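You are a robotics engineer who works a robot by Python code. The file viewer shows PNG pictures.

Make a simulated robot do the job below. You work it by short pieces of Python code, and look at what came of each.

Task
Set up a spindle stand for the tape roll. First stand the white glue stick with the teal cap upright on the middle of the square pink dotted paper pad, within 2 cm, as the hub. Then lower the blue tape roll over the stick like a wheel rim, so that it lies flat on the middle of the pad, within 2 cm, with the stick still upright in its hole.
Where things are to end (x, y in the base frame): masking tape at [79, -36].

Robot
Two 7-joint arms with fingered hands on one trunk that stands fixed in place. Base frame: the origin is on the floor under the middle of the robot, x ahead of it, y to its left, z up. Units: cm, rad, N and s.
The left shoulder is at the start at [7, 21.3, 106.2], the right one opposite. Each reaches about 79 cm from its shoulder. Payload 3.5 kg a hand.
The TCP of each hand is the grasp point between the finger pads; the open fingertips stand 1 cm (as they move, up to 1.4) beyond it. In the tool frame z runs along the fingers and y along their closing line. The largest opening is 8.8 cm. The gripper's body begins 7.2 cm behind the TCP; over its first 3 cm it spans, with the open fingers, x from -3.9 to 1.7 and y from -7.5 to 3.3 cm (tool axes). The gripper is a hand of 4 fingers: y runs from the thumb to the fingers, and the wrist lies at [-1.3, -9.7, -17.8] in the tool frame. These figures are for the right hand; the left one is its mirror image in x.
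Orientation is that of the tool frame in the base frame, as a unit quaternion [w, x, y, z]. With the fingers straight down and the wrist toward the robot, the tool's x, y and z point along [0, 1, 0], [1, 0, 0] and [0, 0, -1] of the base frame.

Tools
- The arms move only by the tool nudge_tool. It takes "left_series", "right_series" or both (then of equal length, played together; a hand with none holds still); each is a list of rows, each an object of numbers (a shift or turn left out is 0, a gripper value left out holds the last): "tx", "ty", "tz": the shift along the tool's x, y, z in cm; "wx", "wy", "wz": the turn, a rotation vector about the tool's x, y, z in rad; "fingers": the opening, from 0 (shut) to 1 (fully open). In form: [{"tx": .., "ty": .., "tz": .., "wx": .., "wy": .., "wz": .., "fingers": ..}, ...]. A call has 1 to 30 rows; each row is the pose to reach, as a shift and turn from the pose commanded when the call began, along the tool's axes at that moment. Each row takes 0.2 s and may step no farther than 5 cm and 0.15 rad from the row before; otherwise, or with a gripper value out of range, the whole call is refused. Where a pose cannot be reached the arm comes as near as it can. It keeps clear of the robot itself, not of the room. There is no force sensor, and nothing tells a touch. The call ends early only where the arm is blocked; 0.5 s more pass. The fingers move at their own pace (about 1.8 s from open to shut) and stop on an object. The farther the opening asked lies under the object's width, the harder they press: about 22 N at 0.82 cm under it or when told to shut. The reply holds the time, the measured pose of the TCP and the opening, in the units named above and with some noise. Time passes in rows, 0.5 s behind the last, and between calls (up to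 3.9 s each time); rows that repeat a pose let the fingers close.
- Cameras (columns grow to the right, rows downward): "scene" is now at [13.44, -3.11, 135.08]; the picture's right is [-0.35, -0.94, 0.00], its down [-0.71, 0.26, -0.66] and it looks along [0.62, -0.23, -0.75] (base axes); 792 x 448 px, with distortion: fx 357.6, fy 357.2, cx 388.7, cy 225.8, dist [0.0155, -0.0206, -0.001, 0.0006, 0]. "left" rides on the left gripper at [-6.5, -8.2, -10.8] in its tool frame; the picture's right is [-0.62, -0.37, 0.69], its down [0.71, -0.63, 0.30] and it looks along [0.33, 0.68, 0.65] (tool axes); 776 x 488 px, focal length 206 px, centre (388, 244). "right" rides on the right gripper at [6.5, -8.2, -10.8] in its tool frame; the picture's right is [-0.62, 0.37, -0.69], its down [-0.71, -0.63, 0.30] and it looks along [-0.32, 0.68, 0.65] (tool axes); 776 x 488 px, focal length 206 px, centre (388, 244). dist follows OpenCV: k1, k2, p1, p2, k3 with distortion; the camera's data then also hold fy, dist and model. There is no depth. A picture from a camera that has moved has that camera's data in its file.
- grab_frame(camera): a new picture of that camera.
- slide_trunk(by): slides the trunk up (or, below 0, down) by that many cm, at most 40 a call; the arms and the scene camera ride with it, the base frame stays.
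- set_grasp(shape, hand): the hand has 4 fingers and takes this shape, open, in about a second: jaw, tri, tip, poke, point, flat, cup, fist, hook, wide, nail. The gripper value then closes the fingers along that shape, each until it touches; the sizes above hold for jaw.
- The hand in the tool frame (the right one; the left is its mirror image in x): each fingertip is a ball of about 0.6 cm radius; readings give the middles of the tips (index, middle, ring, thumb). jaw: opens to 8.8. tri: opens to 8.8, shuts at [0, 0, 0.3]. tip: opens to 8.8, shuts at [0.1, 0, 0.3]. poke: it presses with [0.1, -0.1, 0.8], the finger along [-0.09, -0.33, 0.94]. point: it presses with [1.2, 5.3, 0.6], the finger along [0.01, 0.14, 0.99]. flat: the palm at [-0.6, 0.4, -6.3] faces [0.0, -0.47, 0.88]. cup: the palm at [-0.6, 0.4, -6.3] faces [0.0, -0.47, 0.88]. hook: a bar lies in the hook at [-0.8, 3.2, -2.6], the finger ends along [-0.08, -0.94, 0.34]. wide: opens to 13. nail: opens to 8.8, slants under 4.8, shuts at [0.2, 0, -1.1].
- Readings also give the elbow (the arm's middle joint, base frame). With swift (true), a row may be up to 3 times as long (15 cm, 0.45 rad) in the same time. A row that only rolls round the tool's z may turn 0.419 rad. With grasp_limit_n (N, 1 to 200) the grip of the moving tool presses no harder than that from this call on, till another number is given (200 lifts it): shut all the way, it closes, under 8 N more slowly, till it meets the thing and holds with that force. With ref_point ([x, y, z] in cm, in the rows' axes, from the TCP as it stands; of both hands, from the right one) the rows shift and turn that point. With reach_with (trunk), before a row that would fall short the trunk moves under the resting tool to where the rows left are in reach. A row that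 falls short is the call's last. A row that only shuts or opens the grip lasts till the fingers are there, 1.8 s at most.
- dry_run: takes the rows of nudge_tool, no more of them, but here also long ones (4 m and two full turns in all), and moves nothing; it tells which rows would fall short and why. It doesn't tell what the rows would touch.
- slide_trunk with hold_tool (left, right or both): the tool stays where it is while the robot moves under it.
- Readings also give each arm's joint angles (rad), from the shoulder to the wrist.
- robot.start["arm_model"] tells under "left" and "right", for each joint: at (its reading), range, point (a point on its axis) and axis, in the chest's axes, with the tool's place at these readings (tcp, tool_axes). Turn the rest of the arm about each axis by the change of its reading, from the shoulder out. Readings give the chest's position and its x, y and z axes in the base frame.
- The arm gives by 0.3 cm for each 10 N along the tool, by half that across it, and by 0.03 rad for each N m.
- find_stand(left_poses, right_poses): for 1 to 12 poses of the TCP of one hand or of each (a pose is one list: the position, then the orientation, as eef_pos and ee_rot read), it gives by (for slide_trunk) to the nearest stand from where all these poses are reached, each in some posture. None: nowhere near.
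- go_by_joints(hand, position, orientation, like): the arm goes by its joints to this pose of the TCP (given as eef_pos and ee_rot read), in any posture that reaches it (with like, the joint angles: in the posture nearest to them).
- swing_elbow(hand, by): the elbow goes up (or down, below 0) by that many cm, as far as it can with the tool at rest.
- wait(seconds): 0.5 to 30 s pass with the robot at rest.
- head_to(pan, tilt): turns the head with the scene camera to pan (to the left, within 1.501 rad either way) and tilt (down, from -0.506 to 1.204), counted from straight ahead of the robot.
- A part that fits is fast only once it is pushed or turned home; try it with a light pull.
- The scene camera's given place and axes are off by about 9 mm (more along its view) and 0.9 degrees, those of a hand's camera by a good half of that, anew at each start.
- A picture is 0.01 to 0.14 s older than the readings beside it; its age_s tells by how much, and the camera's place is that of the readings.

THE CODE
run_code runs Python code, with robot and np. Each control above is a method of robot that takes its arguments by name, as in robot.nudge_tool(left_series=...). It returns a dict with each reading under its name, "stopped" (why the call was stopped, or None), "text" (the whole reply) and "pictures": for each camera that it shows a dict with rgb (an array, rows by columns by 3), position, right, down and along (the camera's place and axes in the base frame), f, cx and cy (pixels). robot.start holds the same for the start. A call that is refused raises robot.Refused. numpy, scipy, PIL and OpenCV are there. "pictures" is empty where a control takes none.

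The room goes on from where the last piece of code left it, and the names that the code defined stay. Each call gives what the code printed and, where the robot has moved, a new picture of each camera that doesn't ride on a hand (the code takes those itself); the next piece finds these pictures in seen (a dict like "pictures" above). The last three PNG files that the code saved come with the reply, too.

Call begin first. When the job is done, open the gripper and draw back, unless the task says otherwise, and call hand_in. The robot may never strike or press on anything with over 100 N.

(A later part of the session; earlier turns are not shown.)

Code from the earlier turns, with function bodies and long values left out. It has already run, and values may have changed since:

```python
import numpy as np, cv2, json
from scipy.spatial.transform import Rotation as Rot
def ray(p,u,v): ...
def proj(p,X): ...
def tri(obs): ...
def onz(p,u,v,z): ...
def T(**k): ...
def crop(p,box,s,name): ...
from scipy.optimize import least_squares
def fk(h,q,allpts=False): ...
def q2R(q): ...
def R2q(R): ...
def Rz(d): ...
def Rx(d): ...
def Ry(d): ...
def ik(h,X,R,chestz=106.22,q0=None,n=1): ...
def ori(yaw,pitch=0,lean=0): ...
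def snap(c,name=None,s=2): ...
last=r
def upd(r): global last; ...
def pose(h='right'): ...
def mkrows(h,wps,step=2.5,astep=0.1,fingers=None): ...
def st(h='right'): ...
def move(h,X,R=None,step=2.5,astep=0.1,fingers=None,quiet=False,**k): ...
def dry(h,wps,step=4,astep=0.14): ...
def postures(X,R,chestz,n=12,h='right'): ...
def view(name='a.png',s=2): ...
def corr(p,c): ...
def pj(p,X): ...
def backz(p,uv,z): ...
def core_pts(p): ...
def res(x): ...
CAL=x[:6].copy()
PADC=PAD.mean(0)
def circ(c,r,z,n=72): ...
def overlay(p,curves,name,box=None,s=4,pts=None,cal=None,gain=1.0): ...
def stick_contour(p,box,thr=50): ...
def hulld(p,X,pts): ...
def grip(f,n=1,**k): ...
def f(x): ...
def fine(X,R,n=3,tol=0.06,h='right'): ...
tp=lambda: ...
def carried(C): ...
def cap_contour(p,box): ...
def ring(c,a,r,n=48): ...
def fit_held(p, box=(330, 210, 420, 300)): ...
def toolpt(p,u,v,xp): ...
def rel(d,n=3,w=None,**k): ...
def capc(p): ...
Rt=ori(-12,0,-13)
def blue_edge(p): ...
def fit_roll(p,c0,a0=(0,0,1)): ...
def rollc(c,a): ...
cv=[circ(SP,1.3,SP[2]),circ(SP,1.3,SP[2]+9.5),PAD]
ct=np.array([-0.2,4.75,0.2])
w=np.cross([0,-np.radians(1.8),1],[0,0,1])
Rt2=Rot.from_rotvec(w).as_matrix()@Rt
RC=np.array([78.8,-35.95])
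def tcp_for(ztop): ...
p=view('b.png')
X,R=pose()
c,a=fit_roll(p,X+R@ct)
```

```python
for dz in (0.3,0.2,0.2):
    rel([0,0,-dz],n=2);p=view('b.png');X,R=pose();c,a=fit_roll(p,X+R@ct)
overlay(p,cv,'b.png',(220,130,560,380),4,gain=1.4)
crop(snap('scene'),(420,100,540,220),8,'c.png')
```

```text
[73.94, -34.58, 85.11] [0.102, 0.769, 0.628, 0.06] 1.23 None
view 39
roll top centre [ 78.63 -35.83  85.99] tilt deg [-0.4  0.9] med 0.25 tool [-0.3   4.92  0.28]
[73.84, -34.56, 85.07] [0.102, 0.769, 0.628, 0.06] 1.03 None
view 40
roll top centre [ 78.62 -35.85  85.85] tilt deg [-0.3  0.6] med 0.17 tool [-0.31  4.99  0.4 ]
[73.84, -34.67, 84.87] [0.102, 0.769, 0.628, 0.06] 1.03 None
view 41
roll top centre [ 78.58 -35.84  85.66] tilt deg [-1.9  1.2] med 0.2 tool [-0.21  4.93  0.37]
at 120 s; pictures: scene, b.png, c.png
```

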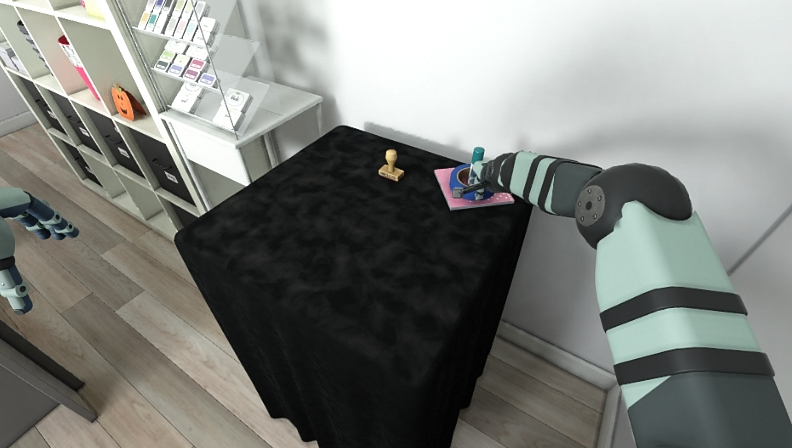

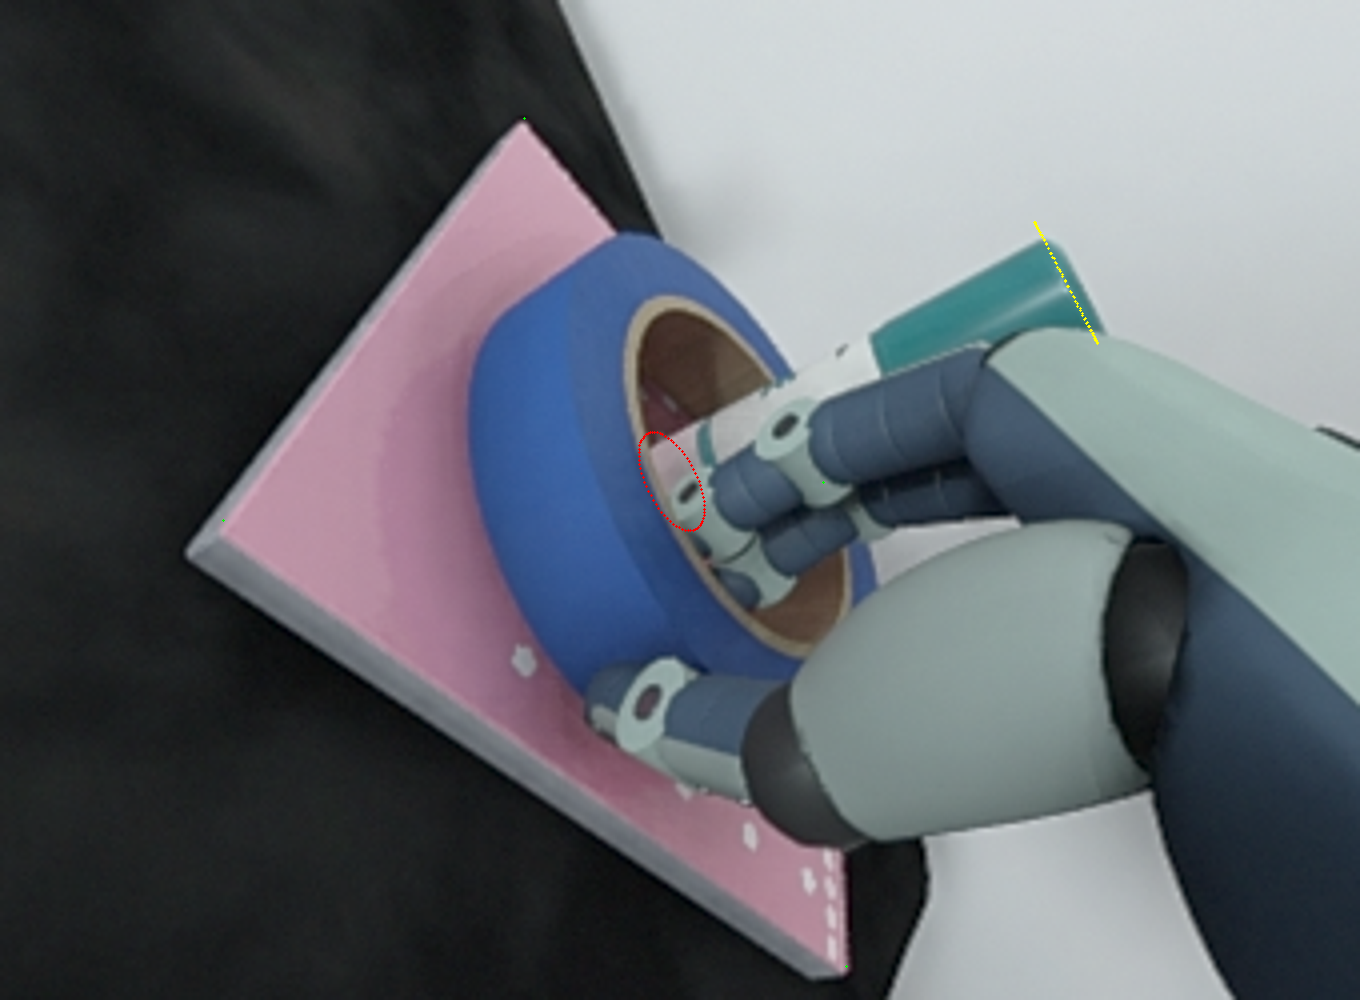

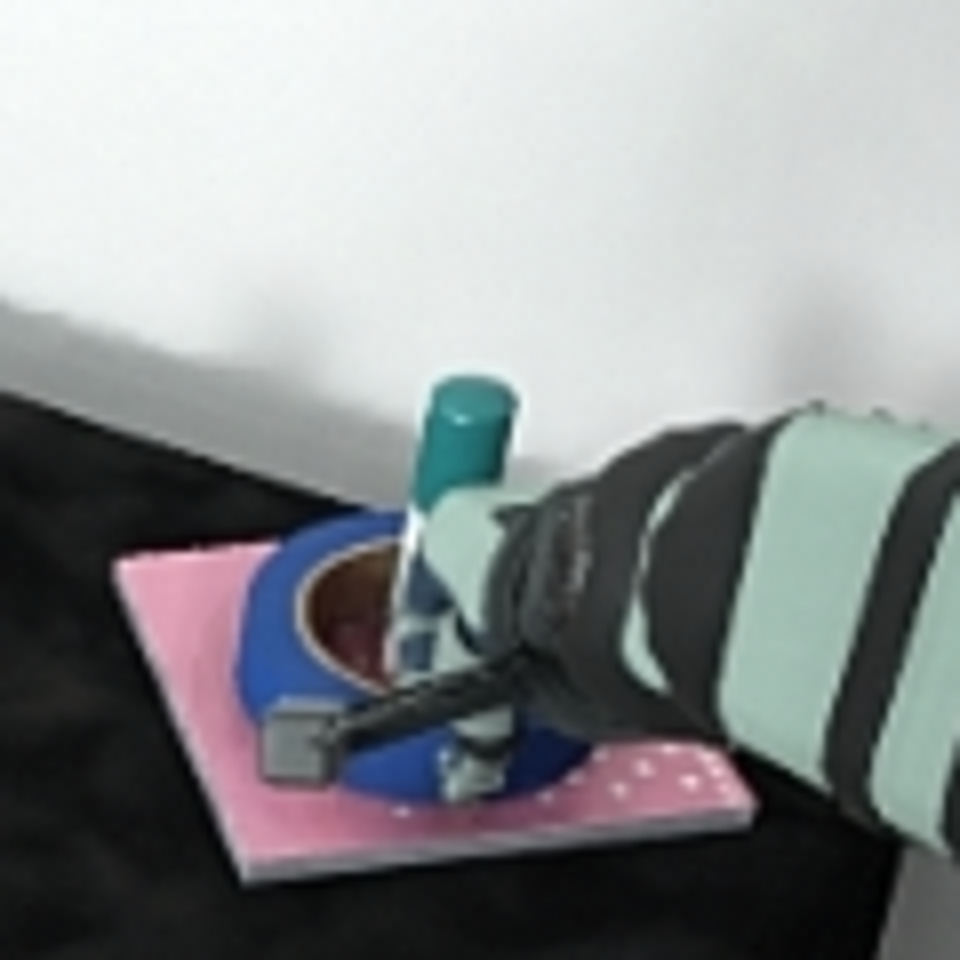

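```python
upd(robot.nudge_tool(right_series=[{'fingers':2.0/8.8},{'fingers':2.9/8.8}]));st();print(last['right_fingertips'])
p=view('b.png');X,R=pose();c,a=fit_roll(p,X+R@ct)
overlay(p,cv,'b.png',(220,130,560,380),4,gain=1.4)
crop(snap('scene'),(420,100,540,220),8,'c.png')
```

```text
right [73.81, -34.66, 84.84] [0.103, 0.769, 0.628, 0.06] gap 2.86 q [1.983, 0.271, 0.106, 0.991, 0.154, -0.084, -0.202] elbow [34.27, -28.62, 113.76] chest [0.33, 0.07, 104.96] stopped None t 121.8
[[0.8, 2.06, 0.42], [-0.69, 2.08, 0.38], [-2.14, -0.74, -4.7], [0.0, -2.1, 0.16]]
view 42
roll top centre [ 78.69 -35.88  85.41] tilt deg [-0.2 -0.3] med 0.16 tool [-0.22  5.01  0.63]
at 122 s; pictures: scene, b.png, c.png
```

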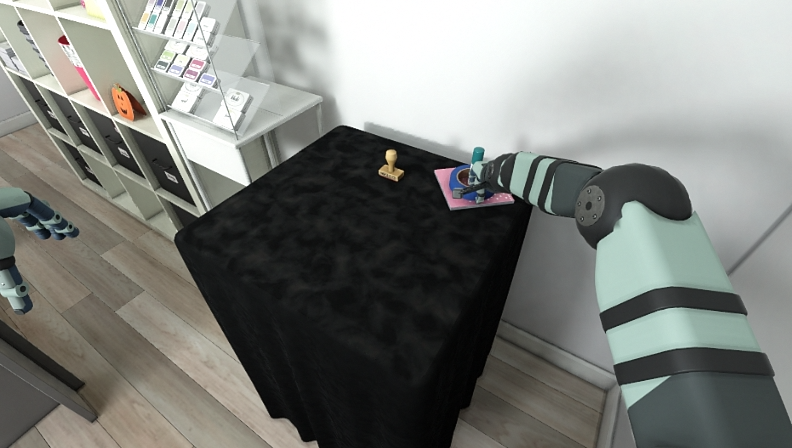

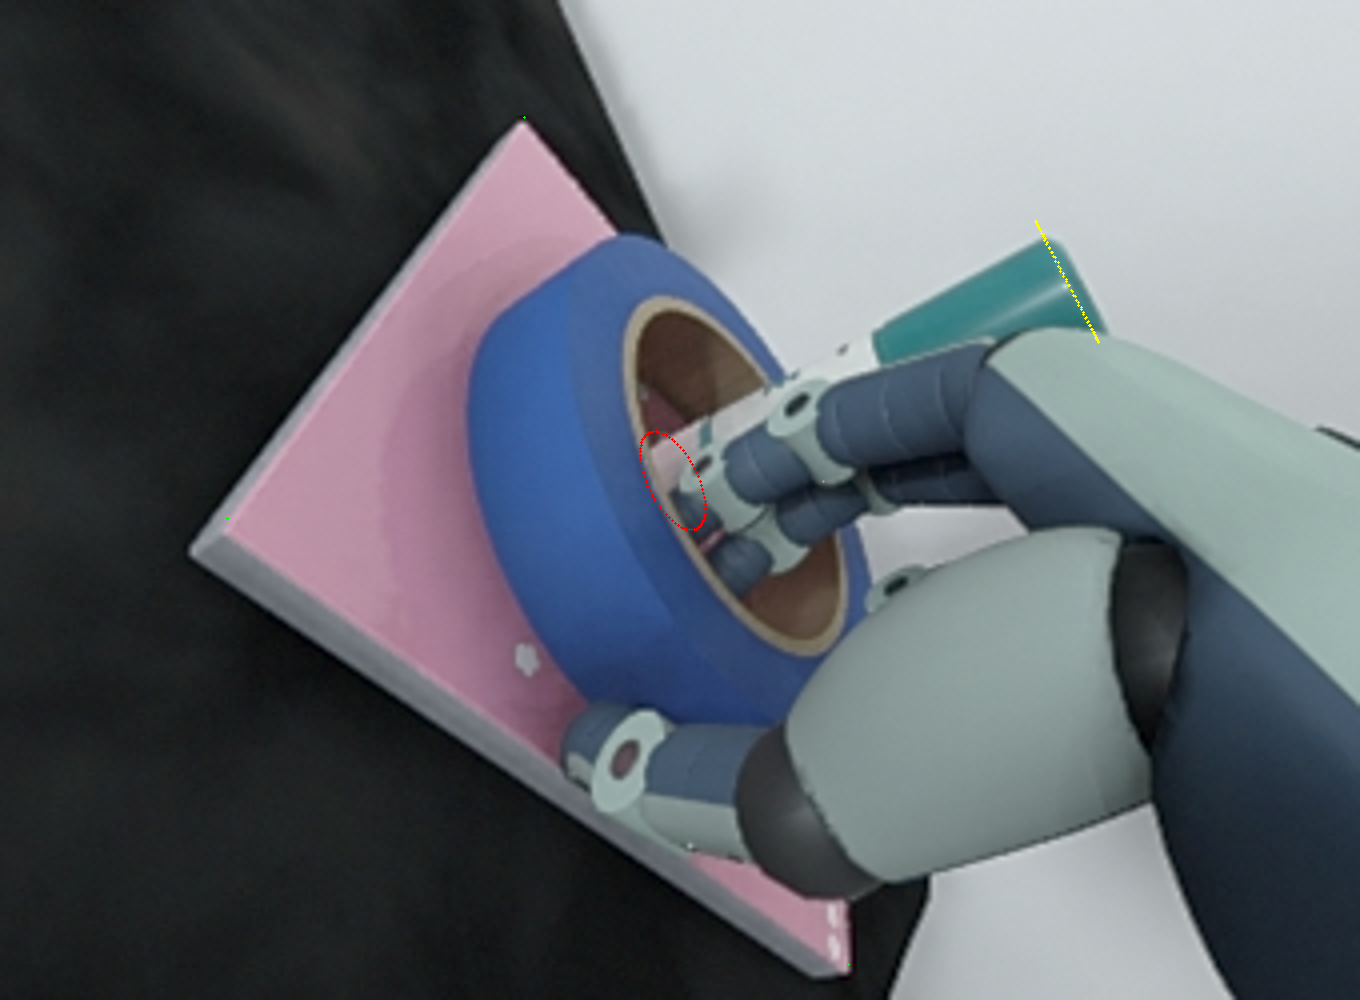

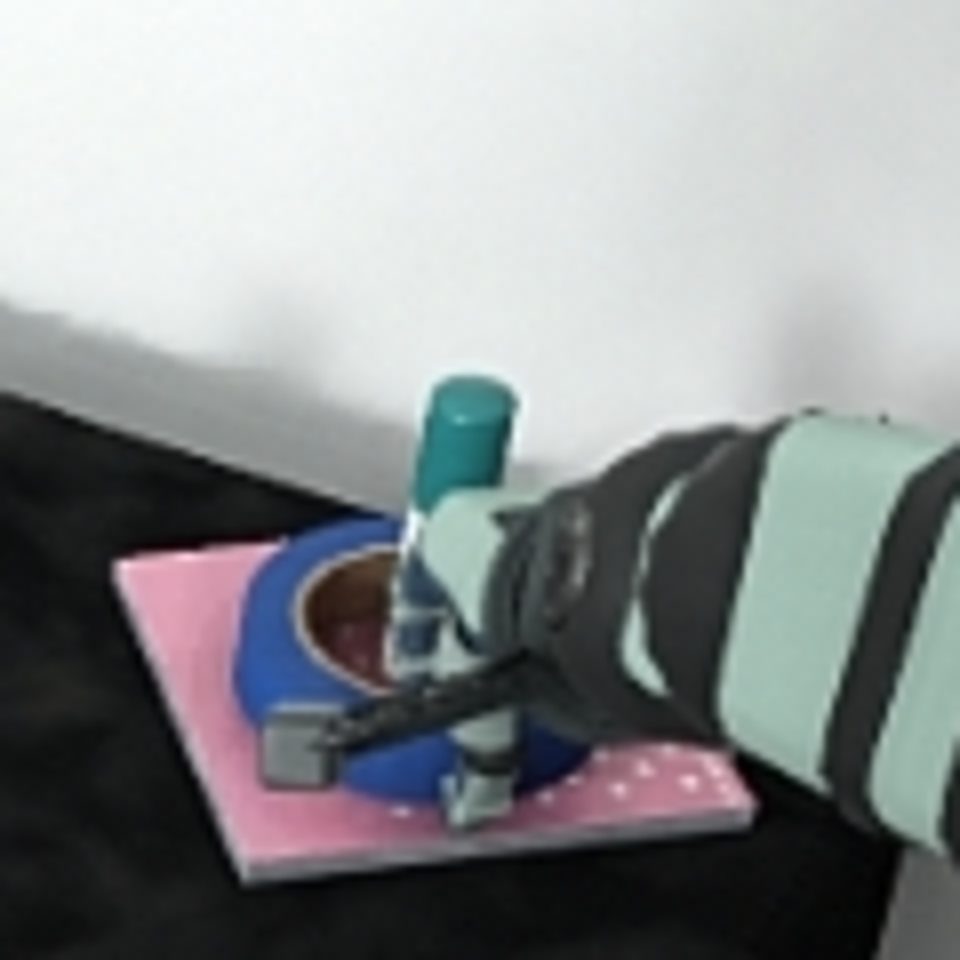

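```python
rel([0,0,3.2],n=8)
rel([-4,0.8,3],n=8)
p=view('a.png');c,a=fit_roll(p,[78.7,-35.9,85.7])
overlay(p,cv,'a.png',(220,130,560,380),4,gain=1.3)
crop(snap('scene'),(420,100,540,220),8,'c.png')
```

```text
[73.89, -34.5, 88.03] [0.103, 0.769, 0.628, 0.06] 2.86 None
[69.9, -33.82, 91.0] [0.103, 0.77, 0.627, 0.06] 2.86 None
view 43
roll top centre [ 78.58 -35.89  85.5 ] tilt deg [-1.2  0.9] med 0.25 tool [-0.03  7.38  7.44]
at 126 s; pictures: scene, a.png, c.png
```

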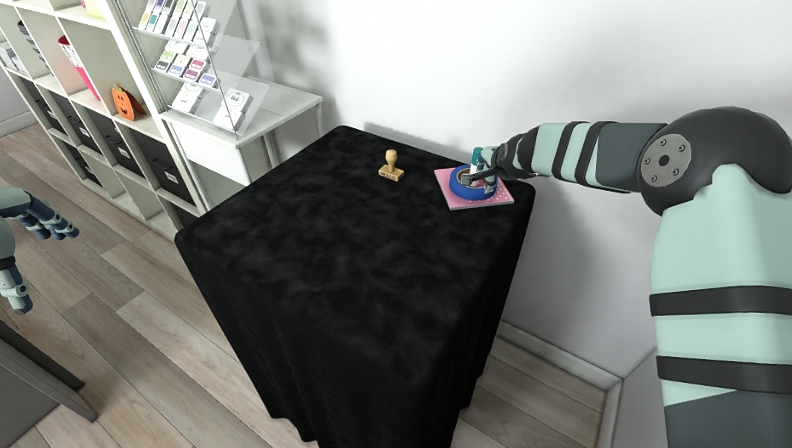

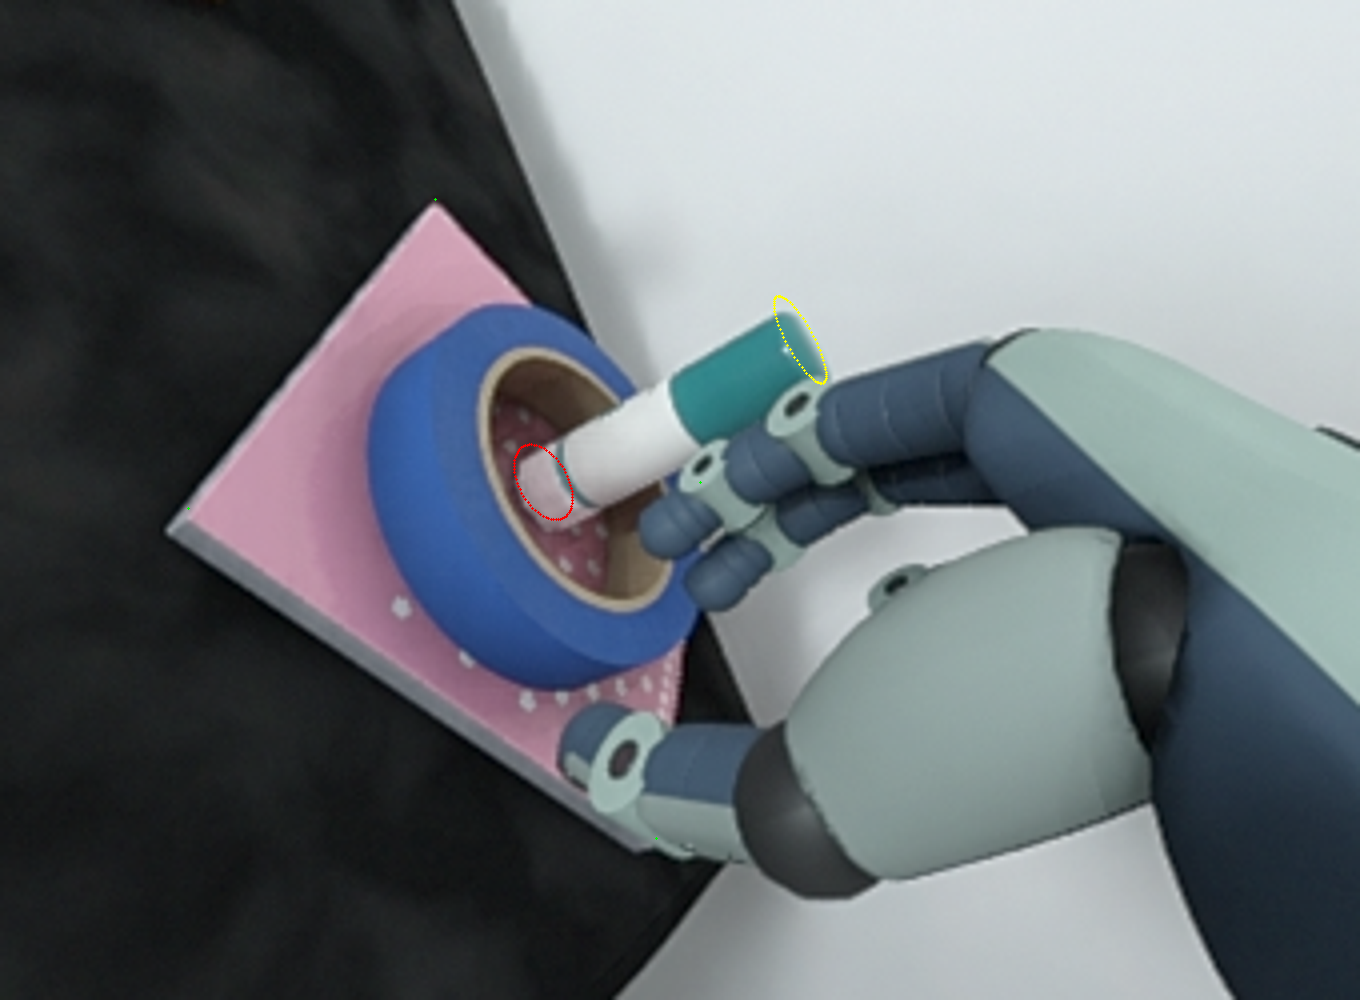

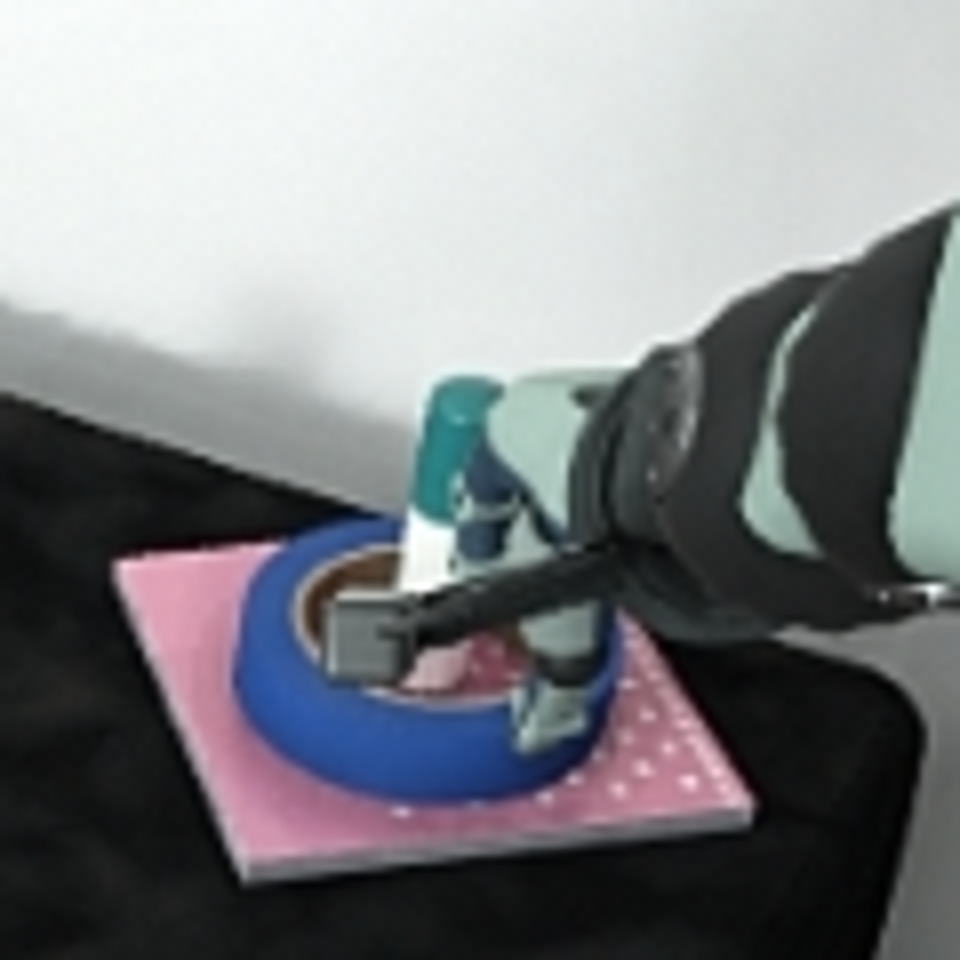

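```python
move('right',[65,-31,99],Rt,step=1.5);grip(1.0,grasp_limit_n=200)
move('right',[68,-26,101],ori(-55,25),step=1.5)
p=view('a.png');c,a=fit_roll(p,[78.7,-35.9,85.7])
overlay(p,cv+[circ(PADC,2,PADC[2])],'a.png',(240,170,460,360),5,gain=1.3)
cc=cap_contour(p,(250,170,400,330));q=corr(p,CAL)
o=least_squares(lambda x:hulld(q,np.r_[circ(x,1.3,92.65),circ(x,1.3,89.35)],cc),[79.6,-36.1],loss='soft_l1',jac='3-point')
print('stick',o.x.round(2),'off',np.linalg.norm(o.x-PADC[:2]).round(2),'roll off',np.linalg.norm(c[:2]-PADC[:2]).round(2))
move('right',[52,-38,105],ori(-35,20),step=2)
upd(robot.wait(seconds=2))
crop(snap('scene'),(360,110,540,230),6,'c.png')
```

```text
right [65.05, -30.97, 99.1] [0.087, 0.772, 0.625, 0.073] gap 2.86 q [2.559, 0.298, 0.113, 1.55, 0.298, -0.091, -0.182] elbow [24.98, -29.54, 127.09] chest [0.27, 0.05, 105.19] stopped None t 127.5
grip 1.0 gap 8.69 [[0.7, 4.92, 0.2], [-0.7, 4.93, 0.38], [-2.14, -0.74, -4.7], [0.05, -5.03, 0.1]] None
right [68.28, -26.03, 100.99] [-0.065, 0.932, 0.29, 0.208] gap 8.68 q [2.419, 0.176, 0.347, 1.278, 0.71, -0.3, 0.602] elbow [28.42, -25.4, 125.38] chest [0.32, 0.08, 105.19] stopped None t 131.3
view 44
roll top centre [ 78.62 -35.91  85.2 ] tilt deg [-0.6  0.7] med 0.23 tool [-4.08 14.01 15.51]
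stick [ 79.4  -36.21] off 0.47 roll off 0.46
right [51.97, -38.01, 104.99] [-0.08, 0.872, 0.458, 0.15] gap 8.68 q [2.971, 0.862, 0.374, 1.772, 0.956, -0.215, -0.164] elbow [12.95, -43.18, 124.33] chest [0.23, 0.05, 105.14] stopped None t 134.1
at 136 s; pictures: scene, a.png, c.png
```

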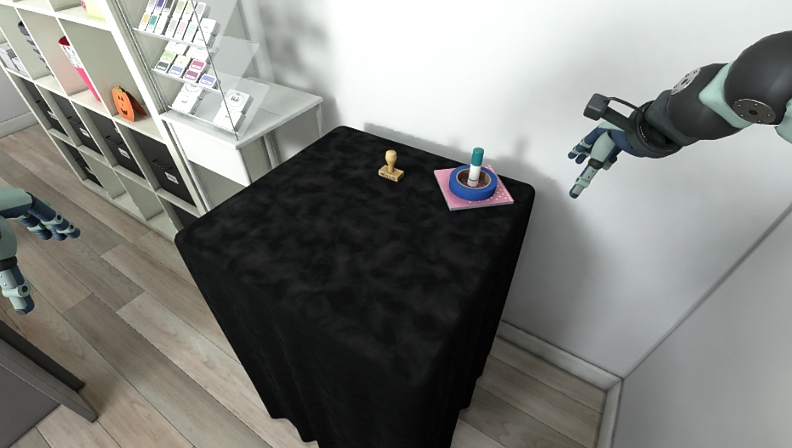

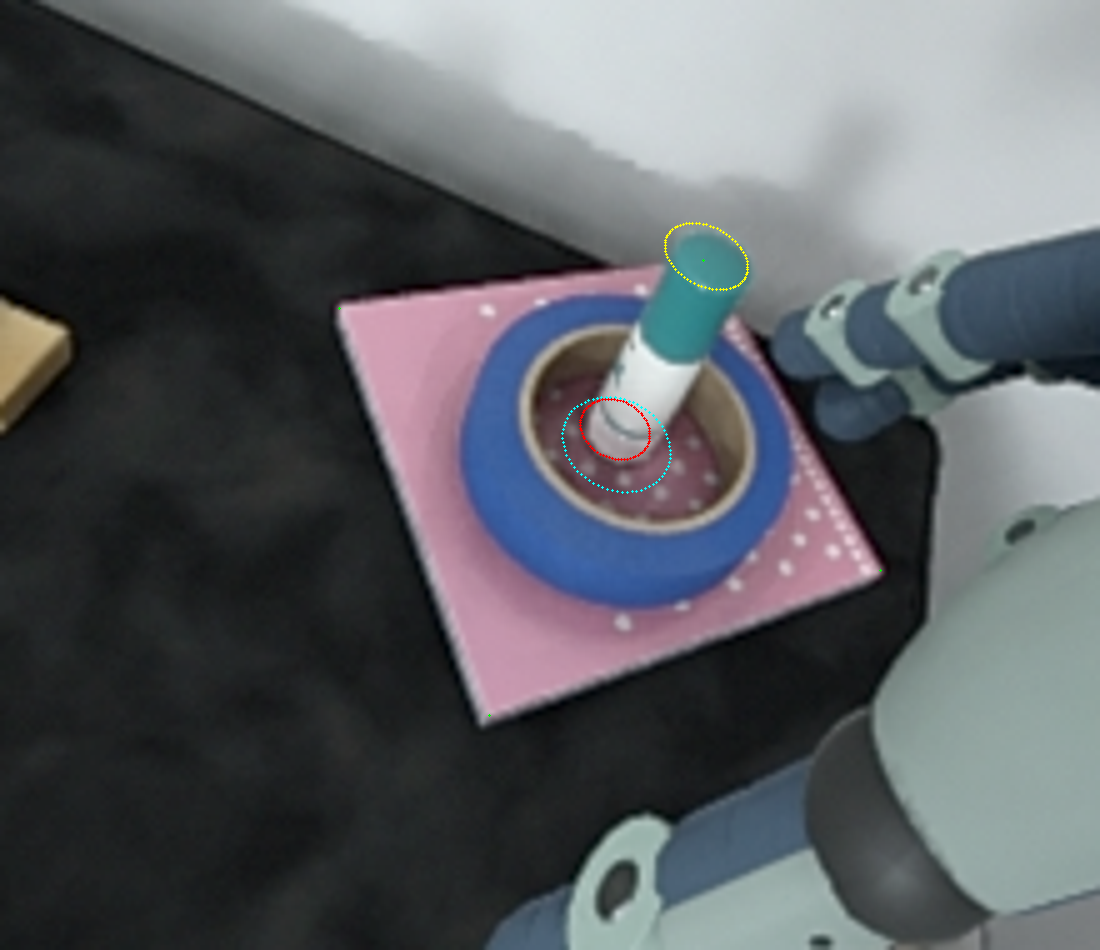

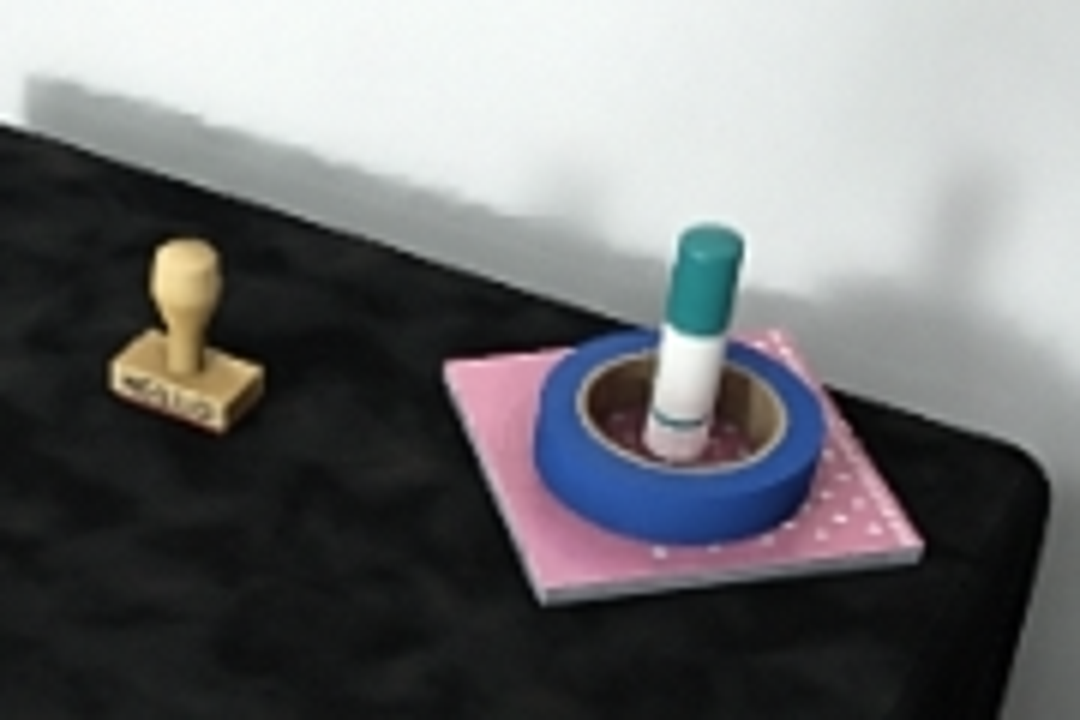

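Request:
hand_in()

```text
Handed in.
```

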